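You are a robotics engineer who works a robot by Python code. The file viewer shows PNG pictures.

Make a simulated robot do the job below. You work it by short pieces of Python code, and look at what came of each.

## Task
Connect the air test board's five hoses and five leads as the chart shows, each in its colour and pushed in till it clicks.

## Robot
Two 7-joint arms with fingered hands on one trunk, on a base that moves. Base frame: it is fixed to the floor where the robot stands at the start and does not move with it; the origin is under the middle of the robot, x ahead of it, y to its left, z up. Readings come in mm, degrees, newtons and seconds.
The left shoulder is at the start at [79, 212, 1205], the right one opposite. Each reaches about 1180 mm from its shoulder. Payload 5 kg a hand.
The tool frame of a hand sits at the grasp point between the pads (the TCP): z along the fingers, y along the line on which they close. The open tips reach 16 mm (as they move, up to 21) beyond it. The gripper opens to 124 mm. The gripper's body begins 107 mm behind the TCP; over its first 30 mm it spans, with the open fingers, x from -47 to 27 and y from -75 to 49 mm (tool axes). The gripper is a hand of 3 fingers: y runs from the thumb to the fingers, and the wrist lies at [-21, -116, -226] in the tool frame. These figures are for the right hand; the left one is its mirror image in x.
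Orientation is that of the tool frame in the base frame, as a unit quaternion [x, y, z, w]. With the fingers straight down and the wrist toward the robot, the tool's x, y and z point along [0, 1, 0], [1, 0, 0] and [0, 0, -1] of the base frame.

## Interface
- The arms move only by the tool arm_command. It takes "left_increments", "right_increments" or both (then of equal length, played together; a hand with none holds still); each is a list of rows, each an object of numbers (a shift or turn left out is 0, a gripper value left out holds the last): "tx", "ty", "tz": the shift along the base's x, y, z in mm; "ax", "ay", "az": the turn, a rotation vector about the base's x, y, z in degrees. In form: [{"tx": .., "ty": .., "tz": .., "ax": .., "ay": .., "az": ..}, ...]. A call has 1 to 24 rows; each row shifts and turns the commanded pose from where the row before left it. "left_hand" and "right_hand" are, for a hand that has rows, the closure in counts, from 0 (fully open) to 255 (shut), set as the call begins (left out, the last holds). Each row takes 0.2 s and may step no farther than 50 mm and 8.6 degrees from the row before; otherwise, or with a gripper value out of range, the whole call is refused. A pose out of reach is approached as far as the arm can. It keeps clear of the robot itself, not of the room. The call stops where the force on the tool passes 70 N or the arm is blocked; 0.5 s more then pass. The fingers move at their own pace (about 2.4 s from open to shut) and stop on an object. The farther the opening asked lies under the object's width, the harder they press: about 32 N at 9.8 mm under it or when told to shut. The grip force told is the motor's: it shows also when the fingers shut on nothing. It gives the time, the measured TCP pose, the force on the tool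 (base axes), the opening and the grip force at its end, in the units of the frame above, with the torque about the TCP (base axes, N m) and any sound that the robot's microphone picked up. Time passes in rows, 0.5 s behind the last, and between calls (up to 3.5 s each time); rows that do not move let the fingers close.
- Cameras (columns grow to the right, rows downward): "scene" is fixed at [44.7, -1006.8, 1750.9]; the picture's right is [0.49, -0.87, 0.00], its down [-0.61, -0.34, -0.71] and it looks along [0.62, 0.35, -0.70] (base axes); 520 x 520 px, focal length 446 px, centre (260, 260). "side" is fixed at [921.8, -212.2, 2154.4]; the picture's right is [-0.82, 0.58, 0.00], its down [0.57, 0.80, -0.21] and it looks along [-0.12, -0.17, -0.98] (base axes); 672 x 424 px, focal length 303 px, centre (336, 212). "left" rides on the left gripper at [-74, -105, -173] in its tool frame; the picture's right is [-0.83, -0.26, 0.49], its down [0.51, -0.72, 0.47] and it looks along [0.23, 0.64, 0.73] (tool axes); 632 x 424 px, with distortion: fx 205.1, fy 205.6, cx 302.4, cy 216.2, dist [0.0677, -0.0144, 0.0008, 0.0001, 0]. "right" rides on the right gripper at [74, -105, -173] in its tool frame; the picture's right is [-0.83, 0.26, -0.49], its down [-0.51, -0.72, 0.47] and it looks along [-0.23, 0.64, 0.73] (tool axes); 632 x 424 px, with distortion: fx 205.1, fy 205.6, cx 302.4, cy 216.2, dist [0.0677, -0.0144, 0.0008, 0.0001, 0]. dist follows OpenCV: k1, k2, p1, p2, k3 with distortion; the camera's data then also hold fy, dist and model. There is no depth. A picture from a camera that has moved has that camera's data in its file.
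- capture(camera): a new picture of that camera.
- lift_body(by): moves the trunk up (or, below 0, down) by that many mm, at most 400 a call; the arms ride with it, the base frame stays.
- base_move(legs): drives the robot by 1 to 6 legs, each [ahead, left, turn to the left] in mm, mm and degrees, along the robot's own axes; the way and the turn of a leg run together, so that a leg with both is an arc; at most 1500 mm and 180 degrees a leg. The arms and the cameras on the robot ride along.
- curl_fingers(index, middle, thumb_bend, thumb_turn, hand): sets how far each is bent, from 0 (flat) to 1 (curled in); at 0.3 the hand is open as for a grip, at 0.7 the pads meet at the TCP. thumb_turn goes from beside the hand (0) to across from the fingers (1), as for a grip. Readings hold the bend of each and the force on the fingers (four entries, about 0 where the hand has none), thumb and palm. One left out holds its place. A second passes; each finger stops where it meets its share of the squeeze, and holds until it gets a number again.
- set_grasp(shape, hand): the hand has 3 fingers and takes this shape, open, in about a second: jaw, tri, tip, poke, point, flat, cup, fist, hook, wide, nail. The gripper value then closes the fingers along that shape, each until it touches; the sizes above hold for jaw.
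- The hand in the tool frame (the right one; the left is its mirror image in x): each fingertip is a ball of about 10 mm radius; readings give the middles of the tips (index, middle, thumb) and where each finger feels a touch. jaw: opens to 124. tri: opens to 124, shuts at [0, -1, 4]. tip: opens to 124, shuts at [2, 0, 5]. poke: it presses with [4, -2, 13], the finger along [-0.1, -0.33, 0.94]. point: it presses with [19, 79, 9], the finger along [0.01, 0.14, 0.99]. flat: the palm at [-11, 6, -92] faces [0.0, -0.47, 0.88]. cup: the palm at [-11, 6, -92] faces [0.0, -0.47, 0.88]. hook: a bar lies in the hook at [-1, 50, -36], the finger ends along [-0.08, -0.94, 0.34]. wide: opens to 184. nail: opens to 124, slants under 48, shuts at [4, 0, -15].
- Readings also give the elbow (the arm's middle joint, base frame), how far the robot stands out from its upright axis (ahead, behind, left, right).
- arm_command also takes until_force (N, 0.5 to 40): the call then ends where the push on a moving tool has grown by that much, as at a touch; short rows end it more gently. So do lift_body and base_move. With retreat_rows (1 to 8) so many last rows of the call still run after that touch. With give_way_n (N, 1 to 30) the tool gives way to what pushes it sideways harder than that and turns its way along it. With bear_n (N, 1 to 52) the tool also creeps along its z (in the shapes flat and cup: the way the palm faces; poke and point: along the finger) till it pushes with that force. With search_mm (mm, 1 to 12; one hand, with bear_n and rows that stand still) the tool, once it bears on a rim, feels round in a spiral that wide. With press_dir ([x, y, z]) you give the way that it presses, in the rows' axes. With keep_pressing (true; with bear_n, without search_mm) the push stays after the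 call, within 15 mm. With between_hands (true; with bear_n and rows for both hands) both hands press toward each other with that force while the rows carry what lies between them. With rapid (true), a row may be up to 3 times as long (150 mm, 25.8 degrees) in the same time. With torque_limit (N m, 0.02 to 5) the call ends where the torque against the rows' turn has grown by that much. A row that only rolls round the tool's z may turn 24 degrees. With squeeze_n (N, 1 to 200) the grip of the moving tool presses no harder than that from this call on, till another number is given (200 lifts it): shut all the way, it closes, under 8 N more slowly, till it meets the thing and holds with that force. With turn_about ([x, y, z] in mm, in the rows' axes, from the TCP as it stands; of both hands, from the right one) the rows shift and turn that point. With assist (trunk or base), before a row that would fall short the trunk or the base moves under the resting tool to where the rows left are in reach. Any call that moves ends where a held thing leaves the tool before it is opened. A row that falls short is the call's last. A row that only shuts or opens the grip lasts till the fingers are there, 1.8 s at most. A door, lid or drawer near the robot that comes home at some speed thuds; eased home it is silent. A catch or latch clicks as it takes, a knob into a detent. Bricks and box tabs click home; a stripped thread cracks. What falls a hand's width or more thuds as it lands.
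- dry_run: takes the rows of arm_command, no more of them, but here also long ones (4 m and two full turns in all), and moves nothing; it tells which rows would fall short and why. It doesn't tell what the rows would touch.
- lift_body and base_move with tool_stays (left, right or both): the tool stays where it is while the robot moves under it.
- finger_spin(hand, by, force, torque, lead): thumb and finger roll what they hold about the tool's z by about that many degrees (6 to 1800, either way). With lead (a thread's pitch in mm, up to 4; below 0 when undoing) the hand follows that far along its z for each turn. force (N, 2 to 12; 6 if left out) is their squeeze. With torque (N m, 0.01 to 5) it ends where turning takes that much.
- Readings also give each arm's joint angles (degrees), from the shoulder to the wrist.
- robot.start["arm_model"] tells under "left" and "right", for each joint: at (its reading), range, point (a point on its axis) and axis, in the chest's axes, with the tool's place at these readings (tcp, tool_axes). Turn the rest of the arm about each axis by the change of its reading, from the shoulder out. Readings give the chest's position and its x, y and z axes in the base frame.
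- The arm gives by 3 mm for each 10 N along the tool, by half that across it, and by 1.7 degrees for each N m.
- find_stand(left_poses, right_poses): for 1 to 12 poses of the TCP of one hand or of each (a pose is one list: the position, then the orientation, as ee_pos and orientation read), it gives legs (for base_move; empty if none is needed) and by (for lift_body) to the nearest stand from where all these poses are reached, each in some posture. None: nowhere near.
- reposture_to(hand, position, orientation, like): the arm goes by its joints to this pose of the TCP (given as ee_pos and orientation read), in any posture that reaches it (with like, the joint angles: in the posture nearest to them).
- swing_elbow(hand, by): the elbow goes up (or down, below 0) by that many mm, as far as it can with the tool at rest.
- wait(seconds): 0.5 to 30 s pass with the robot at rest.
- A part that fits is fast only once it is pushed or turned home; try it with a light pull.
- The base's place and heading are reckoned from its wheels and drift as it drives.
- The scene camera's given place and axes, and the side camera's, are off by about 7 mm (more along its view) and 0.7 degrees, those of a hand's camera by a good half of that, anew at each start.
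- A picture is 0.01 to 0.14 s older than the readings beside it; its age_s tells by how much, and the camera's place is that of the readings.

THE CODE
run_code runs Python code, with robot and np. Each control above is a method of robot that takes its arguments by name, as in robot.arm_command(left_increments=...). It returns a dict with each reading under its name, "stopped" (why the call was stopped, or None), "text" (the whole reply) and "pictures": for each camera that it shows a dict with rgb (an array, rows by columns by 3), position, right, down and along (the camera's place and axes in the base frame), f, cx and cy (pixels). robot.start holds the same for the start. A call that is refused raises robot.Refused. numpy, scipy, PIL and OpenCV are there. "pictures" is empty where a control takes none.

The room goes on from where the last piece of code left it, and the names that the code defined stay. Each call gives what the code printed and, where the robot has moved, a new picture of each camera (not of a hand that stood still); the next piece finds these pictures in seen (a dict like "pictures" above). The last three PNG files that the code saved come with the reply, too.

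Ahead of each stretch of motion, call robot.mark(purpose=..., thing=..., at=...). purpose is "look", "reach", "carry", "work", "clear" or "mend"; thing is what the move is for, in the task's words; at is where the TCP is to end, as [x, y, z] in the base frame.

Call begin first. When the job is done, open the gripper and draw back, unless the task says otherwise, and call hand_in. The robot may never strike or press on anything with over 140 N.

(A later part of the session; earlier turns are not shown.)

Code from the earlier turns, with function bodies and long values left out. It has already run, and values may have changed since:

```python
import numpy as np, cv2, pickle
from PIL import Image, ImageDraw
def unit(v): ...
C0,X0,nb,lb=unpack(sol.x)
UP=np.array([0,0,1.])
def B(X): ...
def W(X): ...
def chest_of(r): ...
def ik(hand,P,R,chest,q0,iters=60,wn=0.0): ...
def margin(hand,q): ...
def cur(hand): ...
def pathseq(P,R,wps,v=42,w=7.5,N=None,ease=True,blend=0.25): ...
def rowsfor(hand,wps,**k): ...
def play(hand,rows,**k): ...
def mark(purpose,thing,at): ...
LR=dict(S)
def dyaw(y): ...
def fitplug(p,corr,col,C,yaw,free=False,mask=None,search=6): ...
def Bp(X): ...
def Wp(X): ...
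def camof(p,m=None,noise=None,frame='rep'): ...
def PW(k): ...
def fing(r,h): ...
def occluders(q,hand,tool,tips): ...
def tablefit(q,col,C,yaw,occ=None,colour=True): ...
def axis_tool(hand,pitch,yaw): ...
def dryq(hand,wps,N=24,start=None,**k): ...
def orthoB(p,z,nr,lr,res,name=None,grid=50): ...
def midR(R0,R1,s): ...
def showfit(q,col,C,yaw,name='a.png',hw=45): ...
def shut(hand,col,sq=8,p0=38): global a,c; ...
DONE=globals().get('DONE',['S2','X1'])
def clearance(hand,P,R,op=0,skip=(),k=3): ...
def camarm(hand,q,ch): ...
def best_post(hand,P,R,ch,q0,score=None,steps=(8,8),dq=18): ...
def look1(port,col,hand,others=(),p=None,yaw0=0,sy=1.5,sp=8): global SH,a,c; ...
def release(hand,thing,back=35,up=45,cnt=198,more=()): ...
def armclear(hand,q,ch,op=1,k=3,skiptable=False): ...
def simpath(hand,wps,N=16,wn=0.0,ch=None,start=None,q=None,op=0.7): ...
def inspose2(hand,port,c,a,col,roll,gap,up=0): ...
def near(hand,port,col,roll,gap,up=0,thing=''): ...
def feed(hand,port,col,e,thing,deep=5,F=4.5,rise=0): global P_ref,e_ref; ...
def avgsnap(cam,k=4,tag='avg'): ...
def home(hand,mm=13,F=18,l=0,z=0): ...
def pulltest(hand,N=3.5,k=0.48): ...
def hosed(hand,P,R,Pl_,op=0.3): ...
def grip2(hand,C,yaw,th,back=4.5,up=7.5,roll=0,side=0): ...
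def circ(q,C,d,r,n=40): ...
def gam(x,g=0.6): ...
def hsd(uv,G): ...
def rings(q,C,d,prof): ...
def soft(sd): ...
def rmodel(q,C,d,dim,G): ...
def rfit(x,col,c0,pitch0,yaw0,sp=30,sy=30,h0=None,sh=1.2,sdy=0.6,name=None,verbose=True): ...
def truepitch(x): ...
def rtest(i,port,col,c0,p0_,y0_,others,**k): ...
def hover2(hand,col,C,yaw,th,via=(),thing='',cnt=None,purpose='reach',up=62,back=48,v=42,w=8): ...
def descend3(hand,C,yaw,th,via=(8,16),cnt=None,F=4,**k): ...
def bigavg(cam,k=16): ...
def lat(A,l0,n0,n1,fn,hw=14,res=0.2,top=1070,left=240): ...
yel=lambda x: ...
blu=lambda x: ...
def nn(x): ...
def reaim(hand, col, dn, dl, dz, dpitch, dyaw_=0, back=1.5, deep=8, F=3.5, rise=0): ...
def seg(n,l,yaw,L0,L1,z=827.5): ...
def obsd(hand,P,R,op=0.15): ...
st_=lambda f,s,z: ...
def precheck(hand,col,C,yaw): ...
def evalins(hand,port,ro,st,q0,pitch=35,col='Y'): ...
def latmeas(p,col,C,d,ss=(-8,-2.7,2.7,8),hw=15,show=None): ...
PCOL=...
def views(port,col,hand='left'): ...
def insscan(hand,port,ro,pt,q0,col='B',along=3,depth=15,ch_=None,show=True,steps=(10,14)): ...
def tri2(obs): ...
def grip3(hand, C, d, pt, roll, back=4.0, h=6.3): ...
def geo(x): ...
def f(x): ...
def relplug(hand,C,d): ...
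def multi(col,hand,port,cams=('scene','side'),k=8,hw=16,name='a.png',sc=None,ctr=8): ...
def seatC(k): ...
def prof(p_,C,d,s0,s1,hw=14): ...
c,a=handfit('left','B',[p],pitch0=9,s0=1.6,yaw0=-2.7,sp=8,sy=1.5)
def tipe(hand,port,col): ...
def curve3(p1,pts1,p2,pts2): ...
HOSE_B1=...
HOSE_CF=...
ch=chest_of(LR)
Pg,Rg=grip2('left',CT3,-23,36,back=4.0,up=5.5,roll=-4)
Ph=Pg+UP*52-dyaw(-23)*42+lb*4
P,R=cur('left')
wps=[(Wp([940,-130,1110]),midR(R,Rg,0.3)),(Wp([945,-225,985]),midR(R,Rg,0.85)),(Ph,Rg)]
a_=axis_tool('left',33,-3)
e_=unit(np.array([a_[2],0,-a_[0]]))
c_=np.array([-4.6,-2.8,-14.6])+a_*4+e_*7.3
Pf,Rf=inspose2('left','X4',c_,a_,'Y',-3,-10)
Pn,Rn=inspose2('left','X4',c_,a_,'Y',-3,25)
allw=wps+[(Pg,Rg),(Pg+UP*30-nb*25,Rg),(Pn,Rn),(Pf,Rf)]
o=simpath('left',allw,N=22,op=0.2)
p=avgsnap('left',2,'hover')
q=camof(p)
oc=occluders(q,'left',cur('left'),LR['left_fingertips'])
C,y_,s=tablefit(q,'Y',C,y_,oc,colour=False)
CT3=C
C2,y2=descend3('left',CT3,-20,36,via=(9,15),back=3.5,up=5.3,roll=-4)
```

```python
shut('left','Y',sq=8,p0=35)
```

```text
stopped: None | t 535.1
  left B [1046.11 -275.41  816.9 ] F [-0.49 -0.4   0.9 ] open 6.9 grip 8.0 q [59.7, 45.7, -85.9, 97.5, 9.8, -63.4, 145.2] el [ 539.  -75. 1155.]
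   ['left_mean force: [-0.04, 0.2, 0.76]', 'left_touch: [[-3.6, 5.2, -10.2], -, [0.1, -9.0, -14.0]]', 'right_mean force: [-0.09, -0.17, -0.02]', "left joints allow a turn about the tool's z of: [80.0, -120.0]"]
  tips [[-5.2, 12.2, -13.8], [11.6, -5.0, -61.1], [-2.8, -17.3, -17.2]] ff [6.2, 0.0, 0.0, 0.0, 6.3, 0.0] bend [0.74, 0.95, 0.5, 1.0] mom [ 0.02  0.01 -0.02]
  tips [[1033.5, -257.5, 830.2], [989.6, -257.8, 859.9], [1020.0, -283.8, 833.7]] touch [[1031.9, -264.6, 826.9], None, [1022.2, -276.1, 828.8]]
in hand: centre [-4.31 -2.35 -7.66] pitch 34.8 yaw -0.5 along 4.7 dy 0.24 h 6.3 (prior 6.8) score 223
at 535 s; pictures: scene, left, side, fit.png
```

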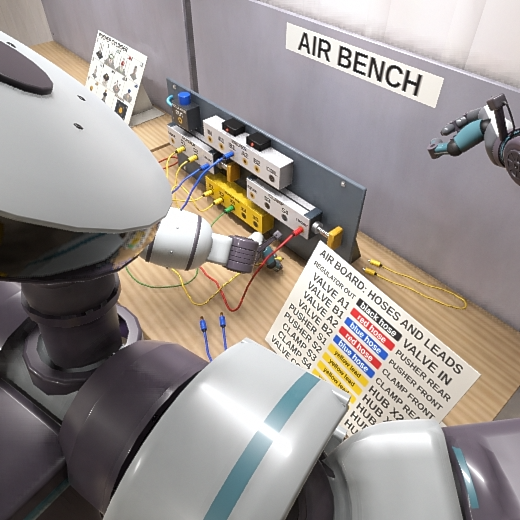

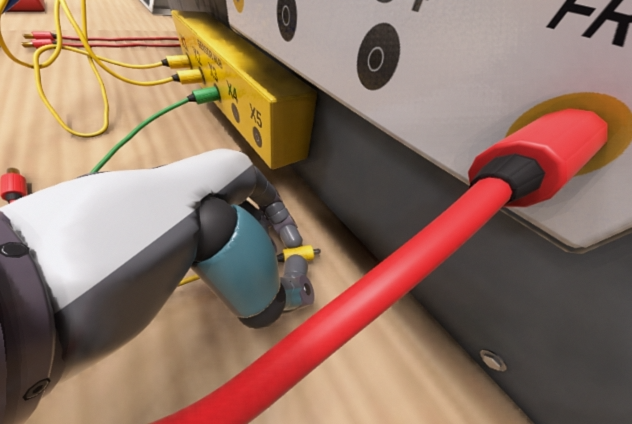

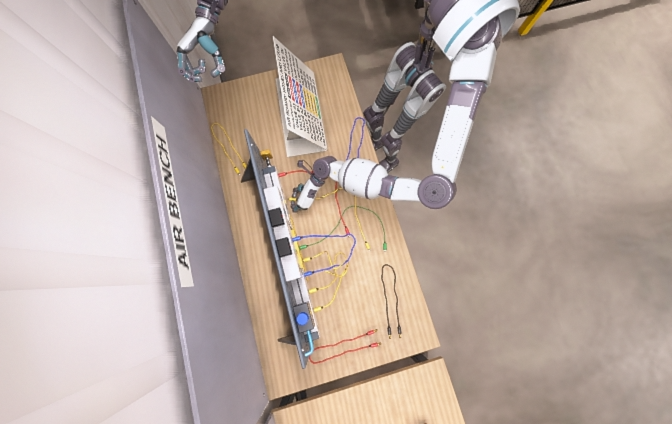

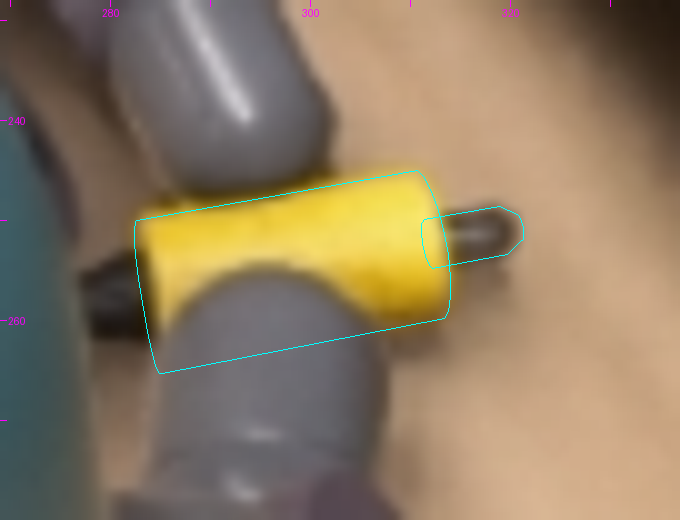

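```python
YS=-1.5; SH=W([1.0,0,0])
Pn,Rn=inspose2('left','X4',c,a,'Y',-3,20); Pn=Pn+SH; P,R=cur('left')
wps=[(P+UP*26-nb*22+lb*10,R),(Pn-nb*14-lb*60,midR(R,Rn,0.8)),(Pn,Rn)]
print(dryq('left',wps)); mark('carry','yellow lead plug to HUB X4',Pn+nb*30)
r=play('left',rowsfor('left',wps,v=20,w=5),left_hand=255,squeeze_n=200); fing(r,'left')
e=look1('X4','Y','left',others=('X5','CR','S3'),p=avgsnap('left',3,'X4'),yaw0=YS,sy=2.0,sp=10)
pS=bigavg('side',10); pR=bigavg('right',8); P,R=cur('left'); C=P+R@c; d=R@a
i1,u1=prof(pS,C,d,-35,40); i2,u2=prof(pR,C,d,-35,40); print(B(u1),B(u2)); Image.fromarray(np.vstack([i1,i2])).save('a.png')
print(latmeas(pS,'Y',C,d,ss=(2,6,10)),latmeas(pS,'G',seatC('X3'),nb),latmeas(pS,'Y',seatC('X2'),nb))
```

```text
every row is in reach
stopped: None | t 538.0
  left B [1021.4  -100.57  874.  ] F [ 0.98 -0.06  0.4 ] open 4.8 grip 14.4 q [61.7, 52.8, -82.3, 96.3, 11.9, -75.4, 148.8] el [ 504.  -42. 1195.]
   ['left_touch: [[-2.5, 4.8, -7.9], -, [-2.0, -9.8, -11.2]]', "left joints allow a turn about the tool's z of: [100.0, -200.0]"]
  tips [[-5.9, 12.3, -12.7], [12.3, -3.2, -71.9], [-2.6, -15.6, -16.0]] ff [13.1, 0.1, 0.0, 0.0, 12.9, 0.0] bend [0.74, 1.0, 0.5, 1.0] mom [ 0.05 -0.01  0.01]
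in hand: centre [-3.78 -1.82 -6.33] pitch 29.6 yaw -3.4 along 3.6 dy 0.04 h 7.2 (prior 6.8) score 244
  board shift [0.51 0.52 0.01] {'X4': [-0.0, 0.1], 'X5': [0.2, -0.0], 'CR': [-0.3, -0.0], 'S3': [0.1, -0.3]}
  touch mid [-2.25 -2.5  -9.55] tip - port [-19.63  -0.41   2.03] aim left -3.2 up 5.1 ray [ 0.28  0.53 -0.8 ]
[ 0.07  0.99 -0.16] [-0.03  0.7   0.72]
(array([ 0.41,  0.9 , -0.16]), np.float64(-0.766331198788944), np.float64(5.900586968890438), array([-0.57, -0.13,  0.25])) (array([ 0.35,  0.93, -0.12]), np.float64(0.03291169314902037), np.float64(-0.09552713151513673), array([ 0.07,  0.02, -0.  ,  0.04])) (array([ 0.35,  0.93, -0.08]), np.float64(-0.3274647929342568), np.float64(0.7043581524904595), array([-0.45, -0.33, -0.29, -0.24]))
at 538 s; pictures: scene, left, side, fit.png, a.png
```

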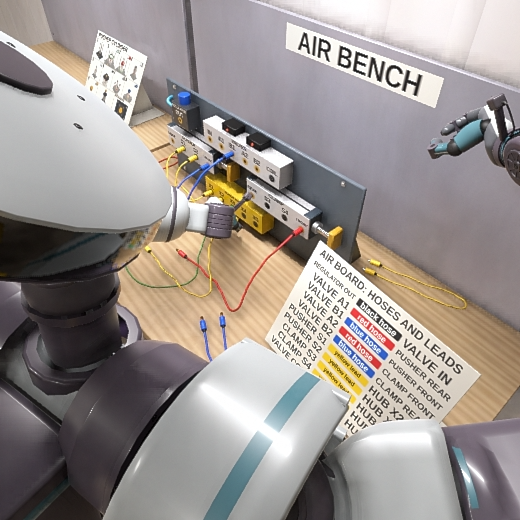

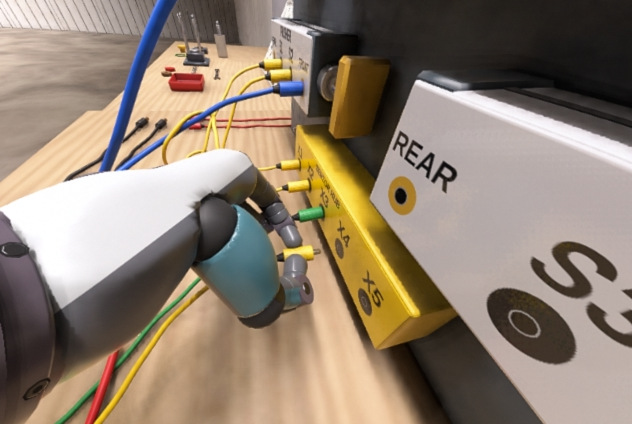

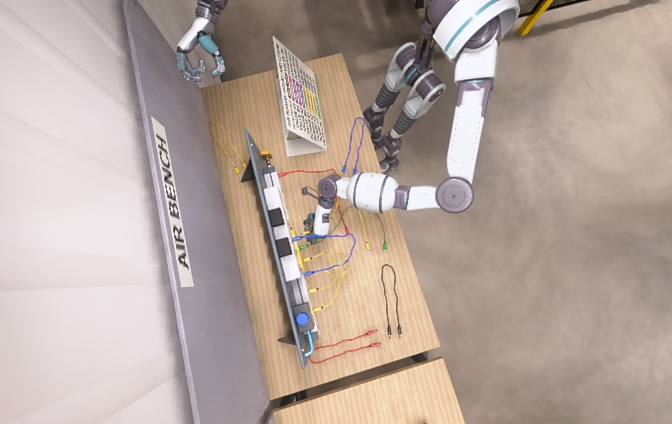

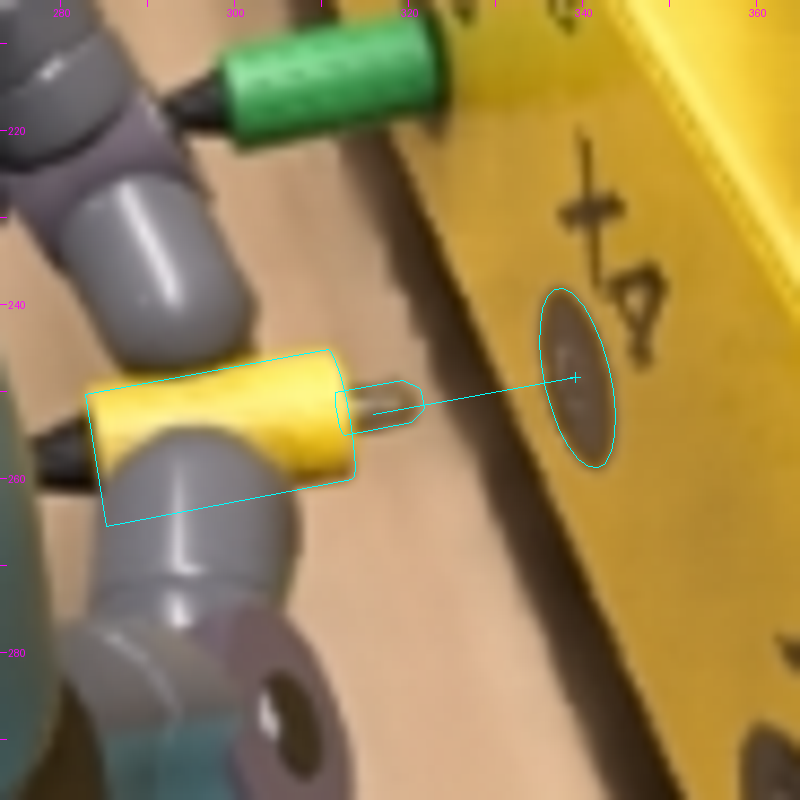

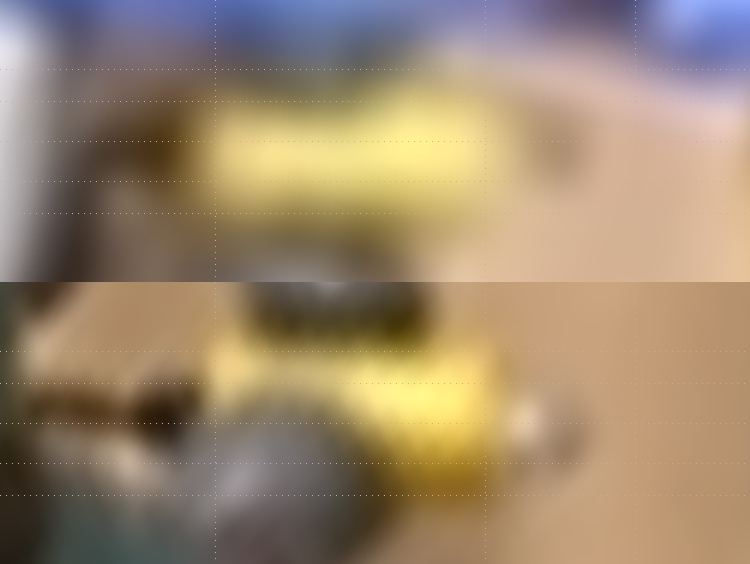

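```python
def calib(p_,keys):
    for k in keys:
        u,o,sl,out=latmeas(p_,PCOL[k],seatC(k),nb); print('  ',p_['cam'],k,B(u),round(o,2),round(sl,1),np.round(out,1))
calib(pR,('X3','X2','X1','PF','CF','B1')); calib(pS,('X3','X2','CF','B1'))
u,o,sl,out=latmeas(pR,'Y',C,d,ss=(7,10)); print(B(u),out)
i1,_=prof(pR,seatC('X3'),nb,-35,40); i2,_=prof(pR,C,d,-35,40); i3,_=prof(pS,seatC('X3'),nb,-35,40)
Image.fromarray(np.vstack([i1,i2,i3])).save('a.png')
```

```text
right X3 [0.   0.67 0.74] -0.58 3.7 [-1.  -0.8 -0.5  0. ]
   right X2 [0.   0.64 0.77] -0.25 0.7 [-0.3 -0.3 -0.2 -0.1]
   right X1 [0.   0.61 0.79] -0.12 -1.1 [ 0.  -0.1 -0.2 -0.3]
   right PF [-0.    0.53  0.85] -1.23 0.7 [-1.3 -1.2 -1.2 -1.1]
   right CF [0.   0.81 0.59] 0.47 1.3 [0.3 0.4 0.4 0.7]
   right B1 [0.   0.51 0.86] 0.27 0.7 [0.2 0.2 0.3 0.4]
   side X3 [-0.    0.99 -0.12] 0.03 -0.1 [ 0.1  0.  -0.   0. ]
   side X2 [-0.    1.   -0.08] -0.33 0.7 [-0.5 -0.3 -0.3 -0.2]
   side CF [-0.    0.93 -0.36] 0.06 -1.2 [ 0.3  0.1 -0.1 -0. ]
   side B1 [ 0.    0.99 -0.15] -0.45 -0.0 [-0.4 -0.5 -0.5 -0.4]
[-0.03  0.7   0.72] [1.1  0.61]
at 538 s; pictures: a.png
```

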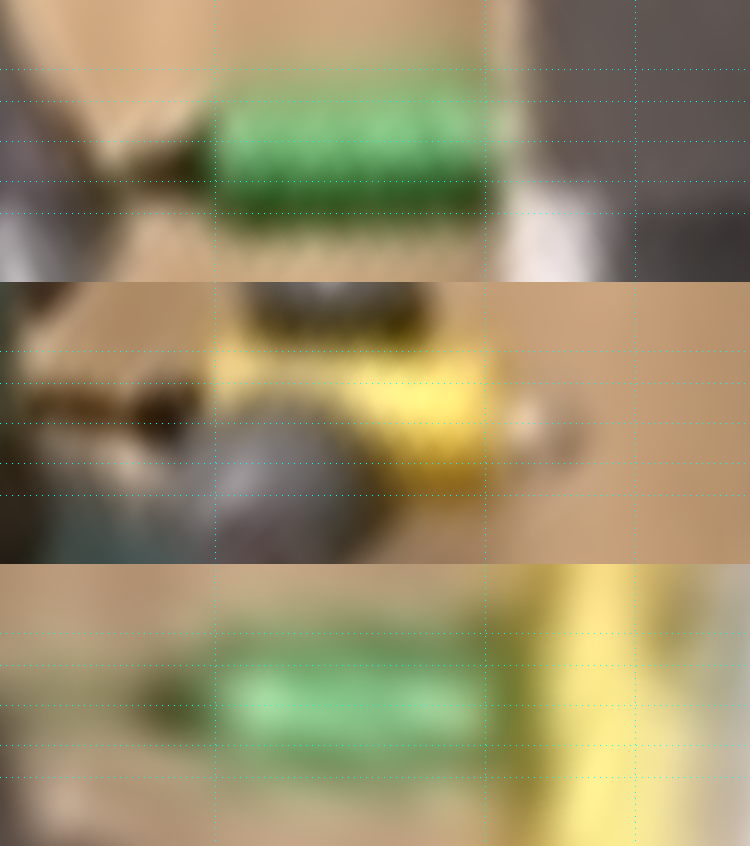

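```python
Pi,Ri=inspose2('left','X4',c,a,'Y',-3,6,up=1.5); print(clearance('left',Pi+nb*16,Ri,0,skip=('X4',),k=3))
r=near('left','X4','Y',-3,6,up=1.5,thing='yellow lead plug into HUB X4')
e=look1('X4','Y','left',others=('X5','CR','S3'),p=avgsnap('left',3,'X4'),yaw0=-3.2,sy=1.5,sp=6)
pS=bigavg('side',10); pR=bigavg('right',8); P,R=cur('left'); C=P+R@c; d=R@a
i1,u1=prof(pS,C,d,-35,40); i2,u2=prof(pR,C,d,-35,40); Image.fromarray(np.vstack([i1,i2])).save('a.png')
calib(pR,('X2','X1')); calib(pS,('X3','X2')); print(latmeas(pS,'Y',C,d,ss=(2,6,10))[3],latmeas(pR,'Y',C,d,ss=(7,10))[3])
```

```text
[(7.1, 'hub', 'index'), (8.8, 'X3', 'index'), (15.9, 'valves', 'cam')]
stopped: None | t 539.1
  left B [1035.09 -102.06  872.6 ] F [-0.89  0.09  0.1 ] open 4.8 grip 14.1 q [64.1, 49.9, -82.5, 93.3, 16.2, -79.3, 146.7] el [ 528.  -51. 1191.]
   ['left_touch: [[-2.5, 4.9, -8.9], -, [-1.9, -8.0, -11.2]]', "left joints allow a turn about the tool's z of: [110.0, -180.0]"]
in hand: centre [-4.19 -2.03 -6.35] pitch 29.5 yaw -3.3 along 3.9 dy -0.15 h 7.0 (prior 6.8) score 260
  board shift [ 1.56  0.29 -0.21] {'X4': [-0.0, 0.3], 'X5': [0.1, 0.2], 'CR': [-0.1, -0.2], 'S3': [0.3, -1.1]}
  touch mid [ -2.2   -1.55 -10.05] tip - port [-5.93 -0.54 -0.3 ] aim left -0.0 up 1.7 ray [ 0.21  0.54 -0.82]
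   right X2 [0.   0.64 0.77] -0.18 0.6 [-0.2 -0.3 -0.2 -0. ]
   right X1 [-0.    0.61  0.79] -0.14 -0.6 [ 0.1 -0.2 -0.2 -0.1]
   side X3 [-0.    0.99 -0.12] -0.01 -0.3 [ 0.1 -0.1 -0.  -0. ]
   side X2 [-0.    1.   -0.08] -0.34 0.0 [-0.3 -0.3 -0.3 -0.3]
[-0.37 -0.13  0.02] [1.27 0.95]
at 539 s; pictures: scene, left, side, fit.png, a.png
```

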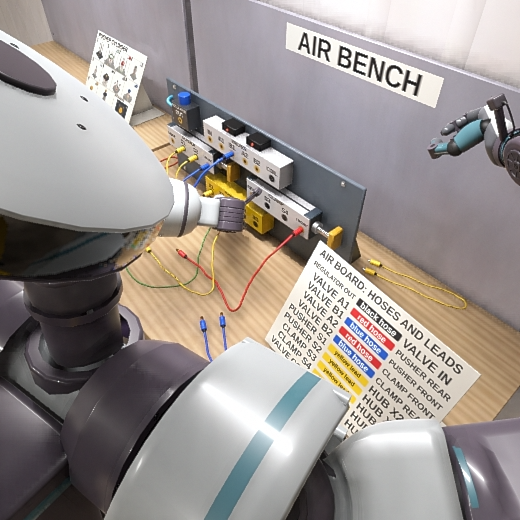

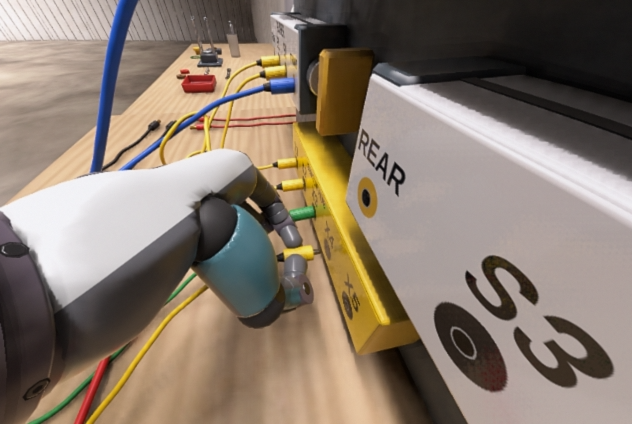

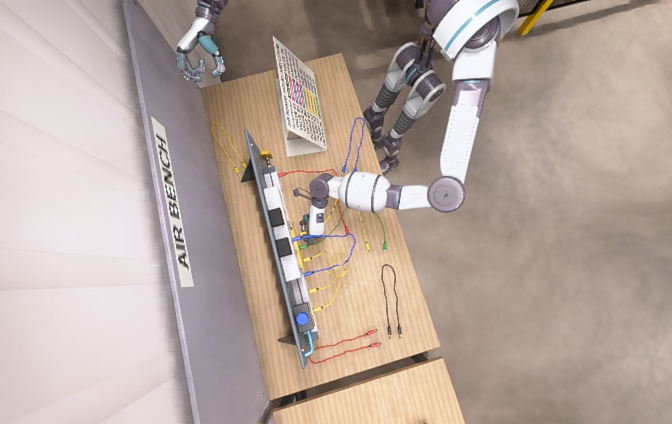

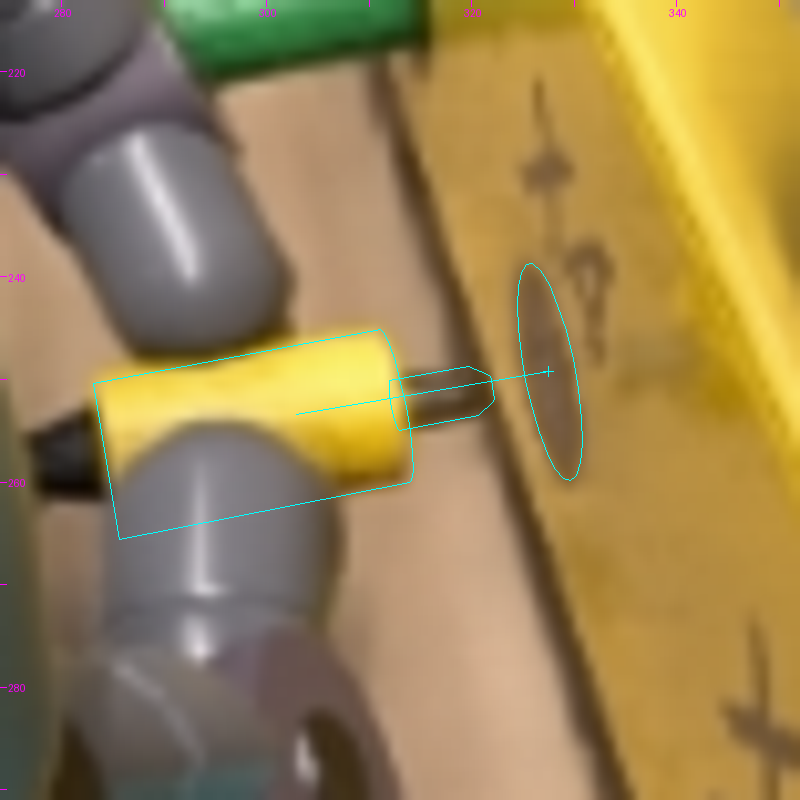

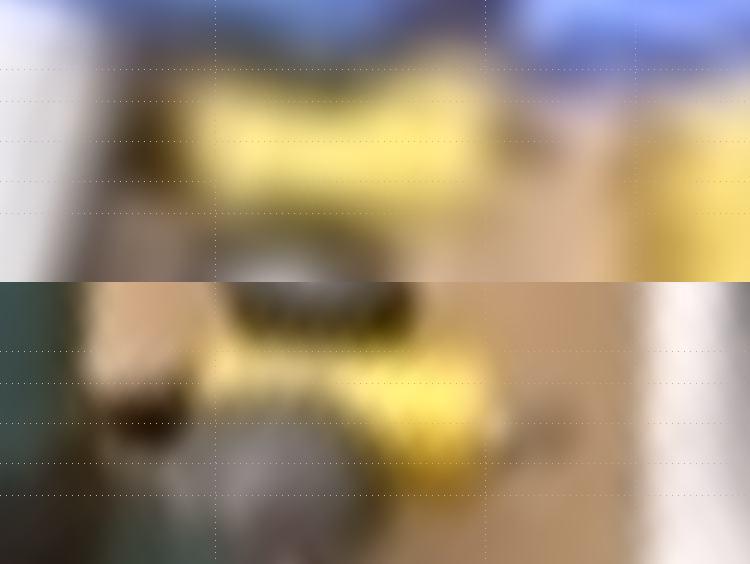

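```python
r=feed('left','X4','Y',np.array([-5.9,-0.4,-0.2]),'yellow lead plug into HUB X4',deep=5.2,F=3.8); fing(r,'left')
p=avgsnap('left',2,'X4in'); P,R=cur('left'); C=P+R@c; d=R@a; pR=bigavg('right',6)
i2,u2=prof(pR,C,d,-35,40); i3,u3=prof(p,C,d,-35,40); Image.fromarray(np.vstack([i2,i3])).save('a.png')
```

```text
stopped: stopped in row 8 (left hand): the force on the tool changed by as much as was asked; the commanded pose now lies on the row's line, as far along as the tool got | t 541.6
  left B [1043.45 -100.43  872.5 ] F [-1.37  1.94 -0.3 ] open 4.3 grip 28.4 q [64.2, 49.1, -82.1, 92.0, 16.3, -79.0, 146.1] el [ 535.  -56. 1191.]
   ['left_touch: [[-4.6, 4.8, -7.9], -, [-2.7, -8.9, -8.8]]', "left joints allow a turn about the tool's z of: [110.0, -180.0]", "stopped in row 8 (left hand): the force on the tool changed by as much as was asked; the commanded pose now lies on the row's line, as far along as the tool got"]
  tip at [ 2.46  1.24 -0.3 ]
  tips [[-7.6, 11.1, -13.7], [12.3, -3.2, -71.9], [-2.8, -16.0, -16.7]] ff [23.7, 0.0, 0.1, 0.0, 23.2, 0.0] bend [0.74, 1.0, 0.5, 1.0] mom [-0.03  0.02  0.02]
at 542 s; pictures: scene, left, side, a.png
```

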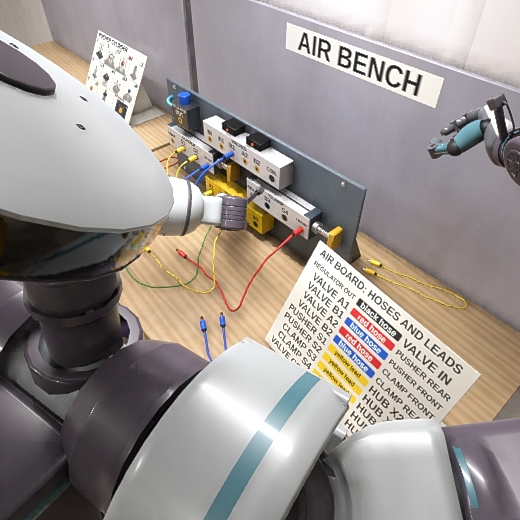

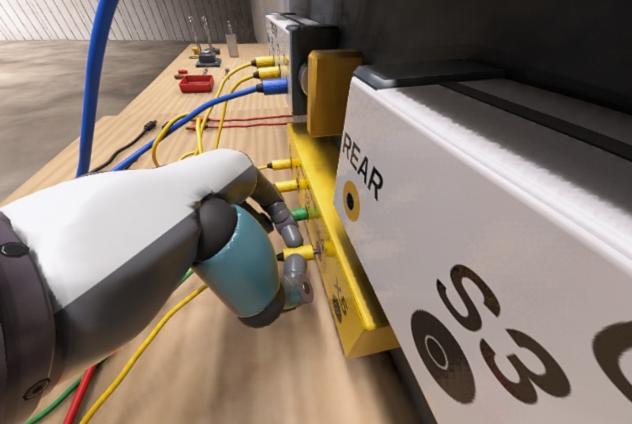

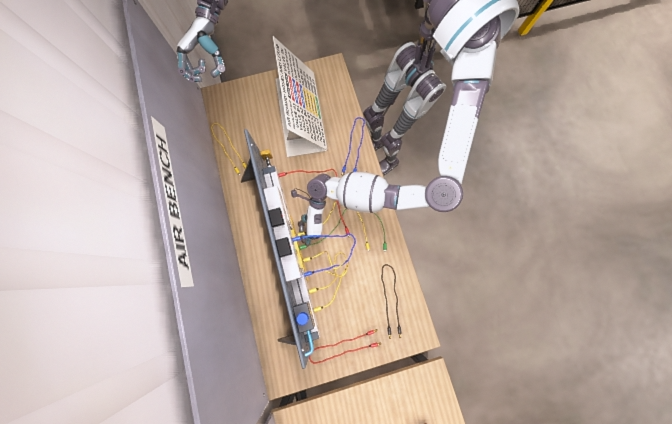

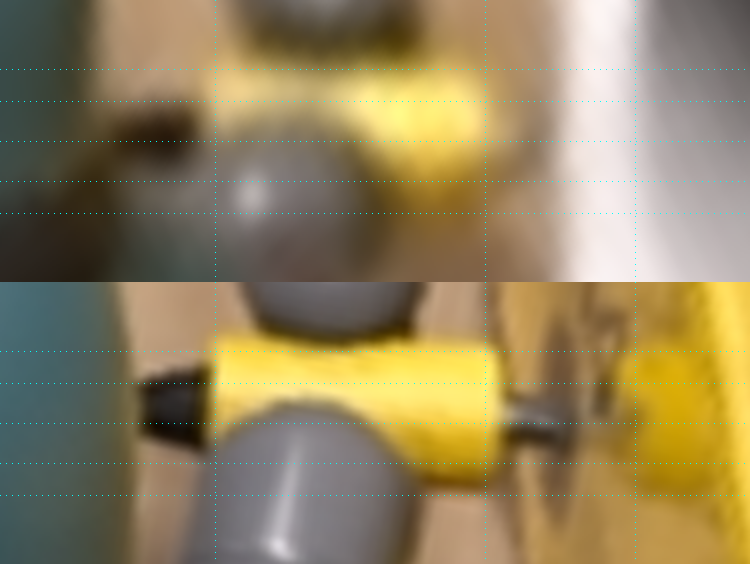

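```python
ok=home('left',6,10,l=0.4); print(ok)
p=avgsnap('left',2,'X4in'); P,R=cur('left'); C=P+R@c; d=R@a; pR=bigavg('right',6)
i2,u2=prof(pR,C,d,-35,40); i3,u3=prof(p,C,d,-35,40); Image.fromarray(np.vstack([i2,i3])).save('a.png')
```

```text
stopped: None | t 543.2
  left B [1046.64 -102.11  874.7 ] F [-8.37 -1.32  0.2 ] open 4.2 grip 31.8 q [64.3, 48.6, -81.9, 91.3, 16.3, -78.8, 145.7] el [ 538.  -57. 1192.]
   ['left_touch: [[-1.8, 5.7, -7.6], -, [-1.9, -9.1, -8.9]]', "left joints allow a turn about the tool's z of: [110.0, -170.0]"]
  tip at [ 5.65 -0.45  1.9 ]
  tips [[-6.2, 11.4, -13.6], [12.4, -3.0, -71.2], [-2.3, -15.6, -16.8]] ff [29.5, 0.1, 0.1, 0.1, 29.1, 0.0] bend [0.74, 1.0, 0.5, 1.0] mom [-0.01 -0.07 -0.05]
False
at 543 s; pictures: scene, side, a.png
```

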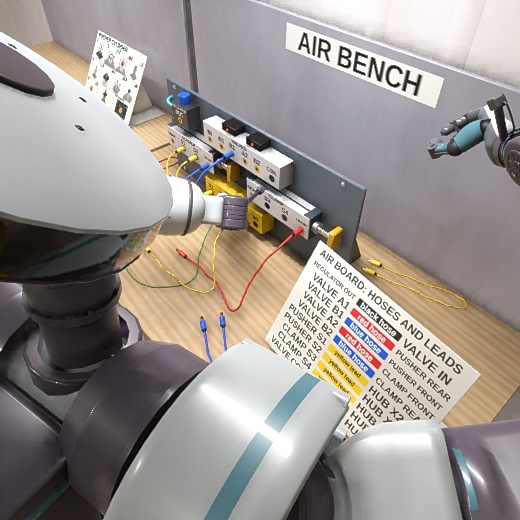

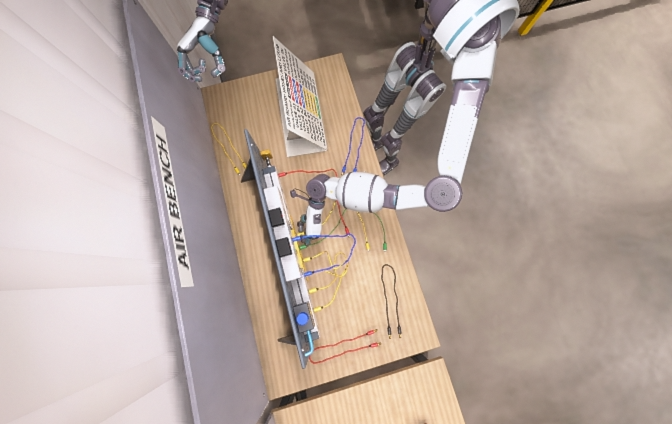

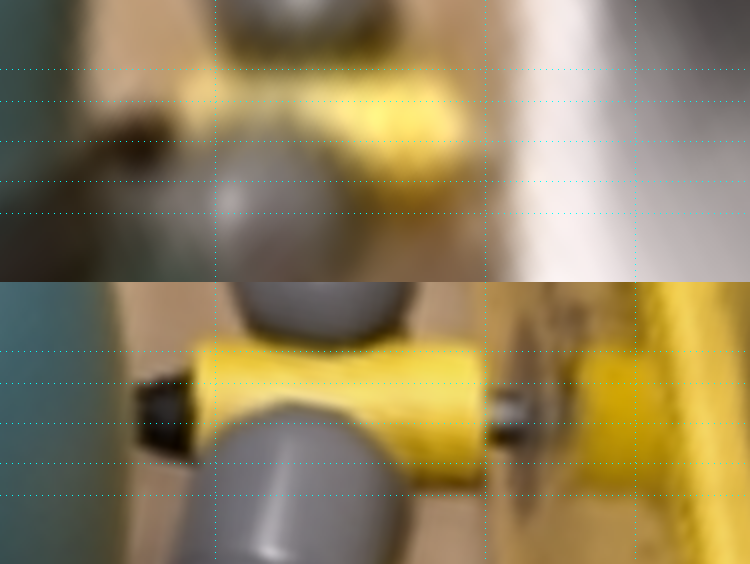

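```python
ok=home('left',9.6,12,z=-0.6); print(ok)
```

```text
stopped: None | t 544.9
  left B [1050.91 -100.4   873.  ] F [-19.65  -3.41   1.5 ] open 5.1 grip 31.9 q [64.3, 47.9, -81.6, 90.3, 16.3, -78.6, 145.3] el [ 541.  -60. 1185.]
   ['left_touch: [[-1.1, 4.8, -7.7], -, [-2.0, -8.8, -8.8]]', "left joints allow a turn about the tool's z of: [110.0, -170.0]", 'heard: snap']
  tip at [9.92 1.26 0.2 ]
  tips [[-6.2, 11.4, -13.6], [12.4, -3.0, -71.2], [-1.5, -15.9, -17.3]] ff [31.8, 0.1, 0.0, 0.0, 31.0, 0.0] bend [0.74, 1.0, 0.5, 1.0] mom [ 0.02 -0.16  0.  ]
True
at 545 s; pictures: scene, left, side
```

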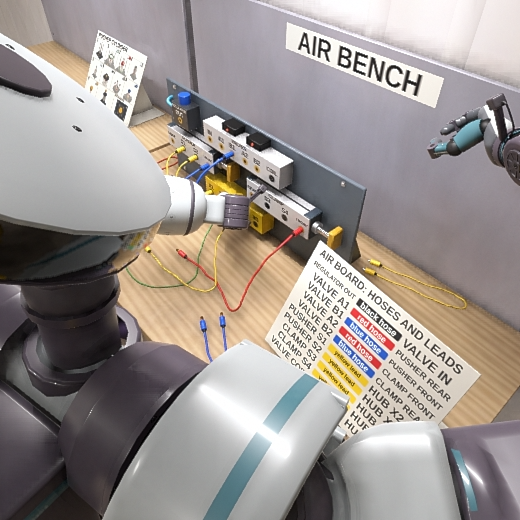

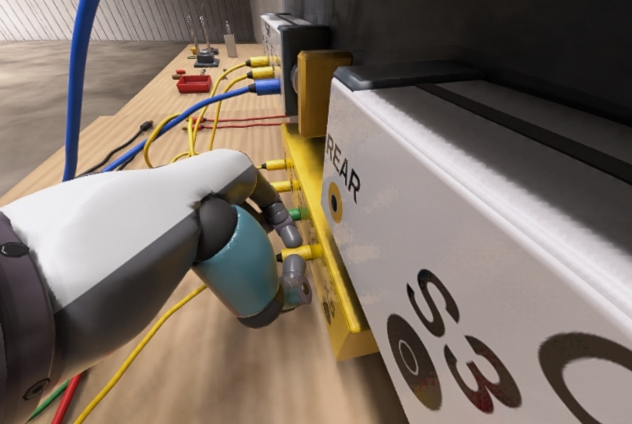

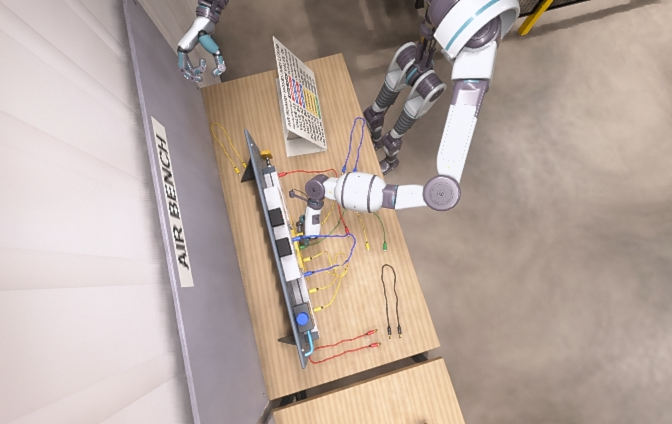

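```python
ok=pulltest('left')
if ok:
    DONE.append('X4'); r=release('left','yellow lead plug',back=40,up=50,cnt=208)
    pS=bigavg('side',8); orthoB(pS,827.5,(620,1120),(-480,480),1.0,'a.png')
```

```text
stopped: None | t 547.0
  left B [1049.66 -100.77  873.3 ] F [-0.12 -1.11  1.9 ] open 4.4 grip 18.3 q [64.0, 48.3, -81.4, 90.8, 16.1, -78.7, 145.4] el [ 541.  -61. 1186.]
   ['left_touch: [[-5.0, 4.8, -8.4], -, [-3.2, -9.0, -9.4]]', "left joints allow a turn about the tool's z of: [110.0, -170.0]"]
  PULL ? -0.11740678290533496
at 547 s; pictures: scene, side
```

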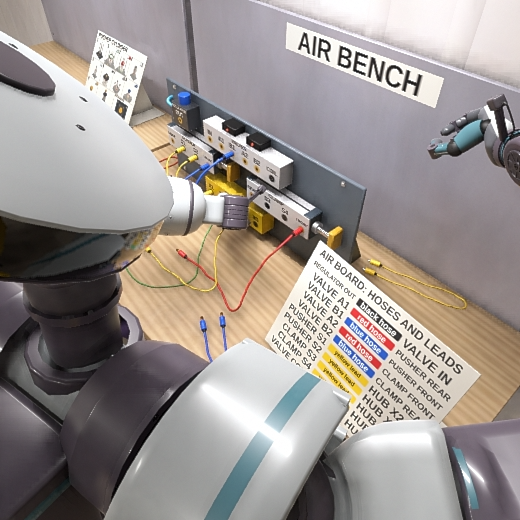

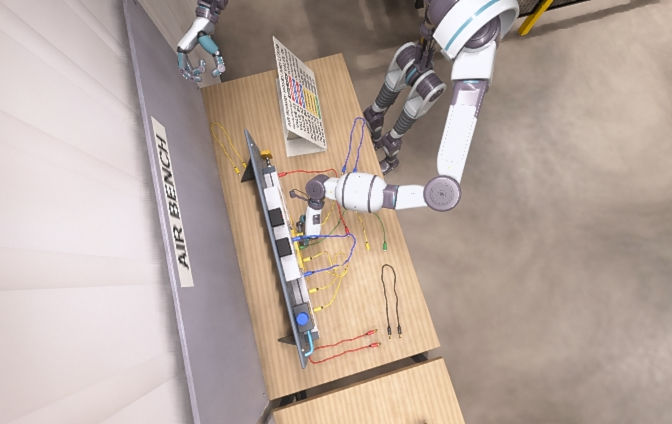

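```python
ok=pulltest('left',k=0.6)
if ok:
    DONE.append('X4'); r=release('left','yellow lead plug',back=40,up=50,cnt=208)
    pS=bigavg('side',8); orthoB(pS,827.5,(620,1120),(-480,480),1.0,'a.png')
```

```text
stopped: stopped in row 3 (left hand): the force on the tool changed by as much as was asked; the commanded pose now lies on the row's line, as far along as the tool got | t 548.7
  left B [1048.78 -101.84  873.  ] F [ 2.68 -1.45  0.6 ] open 2.9 grip 31.9 q [63.9, 48.4, -81.3, 91.0, 16.1, -78.8, 145.4] el [ 534.  -56. 1186.]
   ['left_touch: [[-2.8, 4.9, -6.6], -, [-2.1, -8.8, -7.1]]', "left joints allow a turn about the tool's z of: [110.0, -170.0]", "stopped in row 3 (left hand): the force on the tool changed by as much as was asked; the commanded pose now lies on the row's line, as far along as the tool got"]
  PULL held 2.6797648667894665
stopped: None | t 553.0
  left B [ 978.25 -104.56  914.6 ] F [-0.97 -0.26  0.3 ] open 23.9 grip 0.2 q [62.9, 56.9, -80.3, 105.1, 16.6, -84.1, 147.0] el [ 480.  -23. 1212.]
   ["left joints allow a turn about the tool's z of: [360.0, -70.0]"]
at 553 s; pictures: scene, left, side, a.png
```

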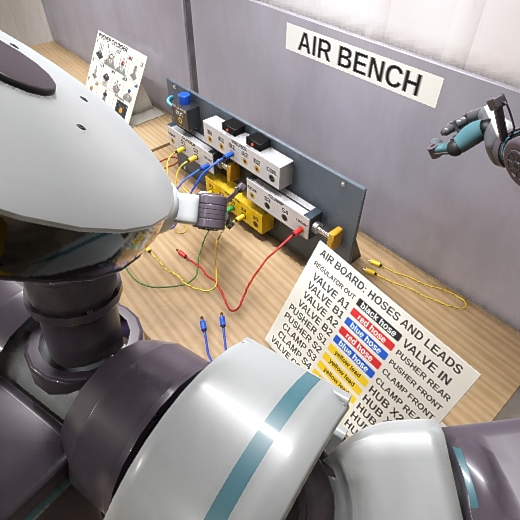

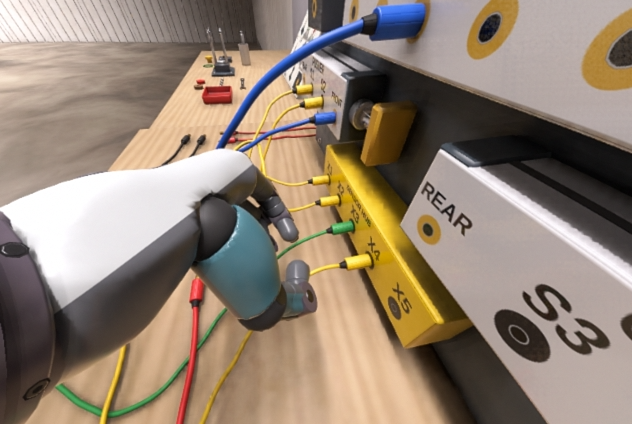

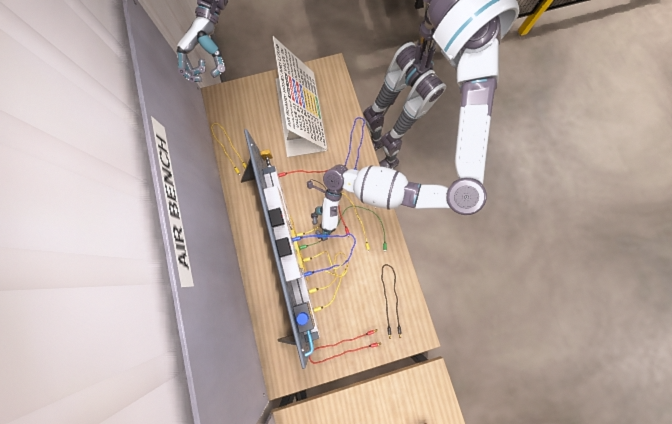

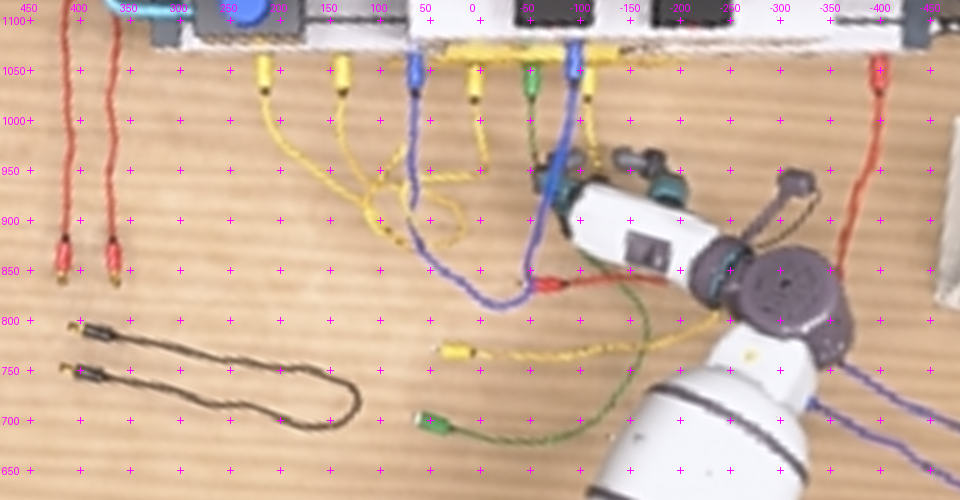

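```python
qS=camof(pS); pC=bigavg('scene',8); qC=camof(pC); LP={}
for k,col,n,l,y in (('H3','Y',768,22,92),('G','G',697,48,78),('R2','R',835,-70,90),('B2a','B',765,-342,55),('B2b','B',721,-320,64),('R1a','R',864,416,180),('R1b','R',864,364,182),('Ka','K',785,380,80),('Kb','K',744,389,80)):
    try:
        C_,y2,s=fitplug(qC if k[0]=='B' else qS,None,col,Wp([n,l,827.5]),y,search=10); LP[k]=(C_,y2); print(k,np.round(Bp(C_),1),round(y2,1),round(s,2))
    except Exception as ex: print(k,ex)
ch=chest_of(LR)
def pickscan(hand,C,yaw,th,roll,ch_,seeds):
    P_,R_=grip2(hand,C,yaw,th,back=4,up=5.3,roll=roll); out=[]
    for q0 in seeds:
        q,e=ik(hand,P_,R_,ch_,np.array(q0,float),80,0.0)
        if e<1:
            def sc(q):
                cl=[x for x in armclear(hand,q,ch_,0.3,6,True) if x[2] not in('index','thumb','middle')]; cl=cl[0][0] if cl else 99; ca=camarm(hand,q,ch_); return min(cl/2.5,margin(hand,q),99 if ca[0]<-20 else (ca[1]-60))
            s_,q2,el=best_post(hand,P_,R_,ch_,q,sc,(7,7),14); out.append((round(s_),[int(x) for x in np.round(q2)],[int(x) for x in el]))
    return sorted(out,key=lambda t:-t[0])[:2]
seedsL=[[30,30,-20,100,0,-70,130],[60,50,-80,95,15,-70,170],[40,20,-20,80,60,-70,120]]
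for k in ('B2a','B2b','R2','H3','G'):
    for th in (10,30):
        print(k,th,pickscan('left',*LP[k],th,-5,ch,seedsL)[:1])
```

```text
H3 [769.2  19.4 827.5] 89.2 0.89
G [696.6  45.7 827.5] 76.6 0.98
R2 [835.8 -69.9 827.5] 93.7 0.91
B2a [ 768.2 -345.2  827.5] 56.5 0.93
B2b [ 722.9 -322.3  827.5] 61.9 0.93
R1a [865.5 416.  827.5] 174.9 0.87
R1b [865.8 366.3 827.5] 181.6 0.87
Ka [787.2 379.4 827.5] 79.4 0.84
Kb [746.6 389.  827.5] 82.3 0.83
B2a 10 [(0, [8, -23, 1, 111, -59, -115, 112], [417, -620, 932])]
B2a 30 [(7, [1, -15, -10, 112, -61, -108, 132], [352, -586, 913])]
B2b 10 []
B2b 30 [(6, [-2, -17, -6, 116, -62, -108, 133], [330, -599, 917])]
R2 10 [(5, [46, -16, 45, 79, -68, -110, 126], [656, -473, 1019])]
R2 30 [(7, [38, -16, 34, 80, -71, -104, 142], [614, -491, 986])]
H3 10 []
H3 30 [(14, [34, -9, 37, 85, -66, -99, 132], [577, -446, 960])]
G 10 [(0, [25, 58, -31, 93, 44, -112, 172], [338, -43, 1124])]
G 30 []
at 553 s; pictures: none, as the robot has not moved
```

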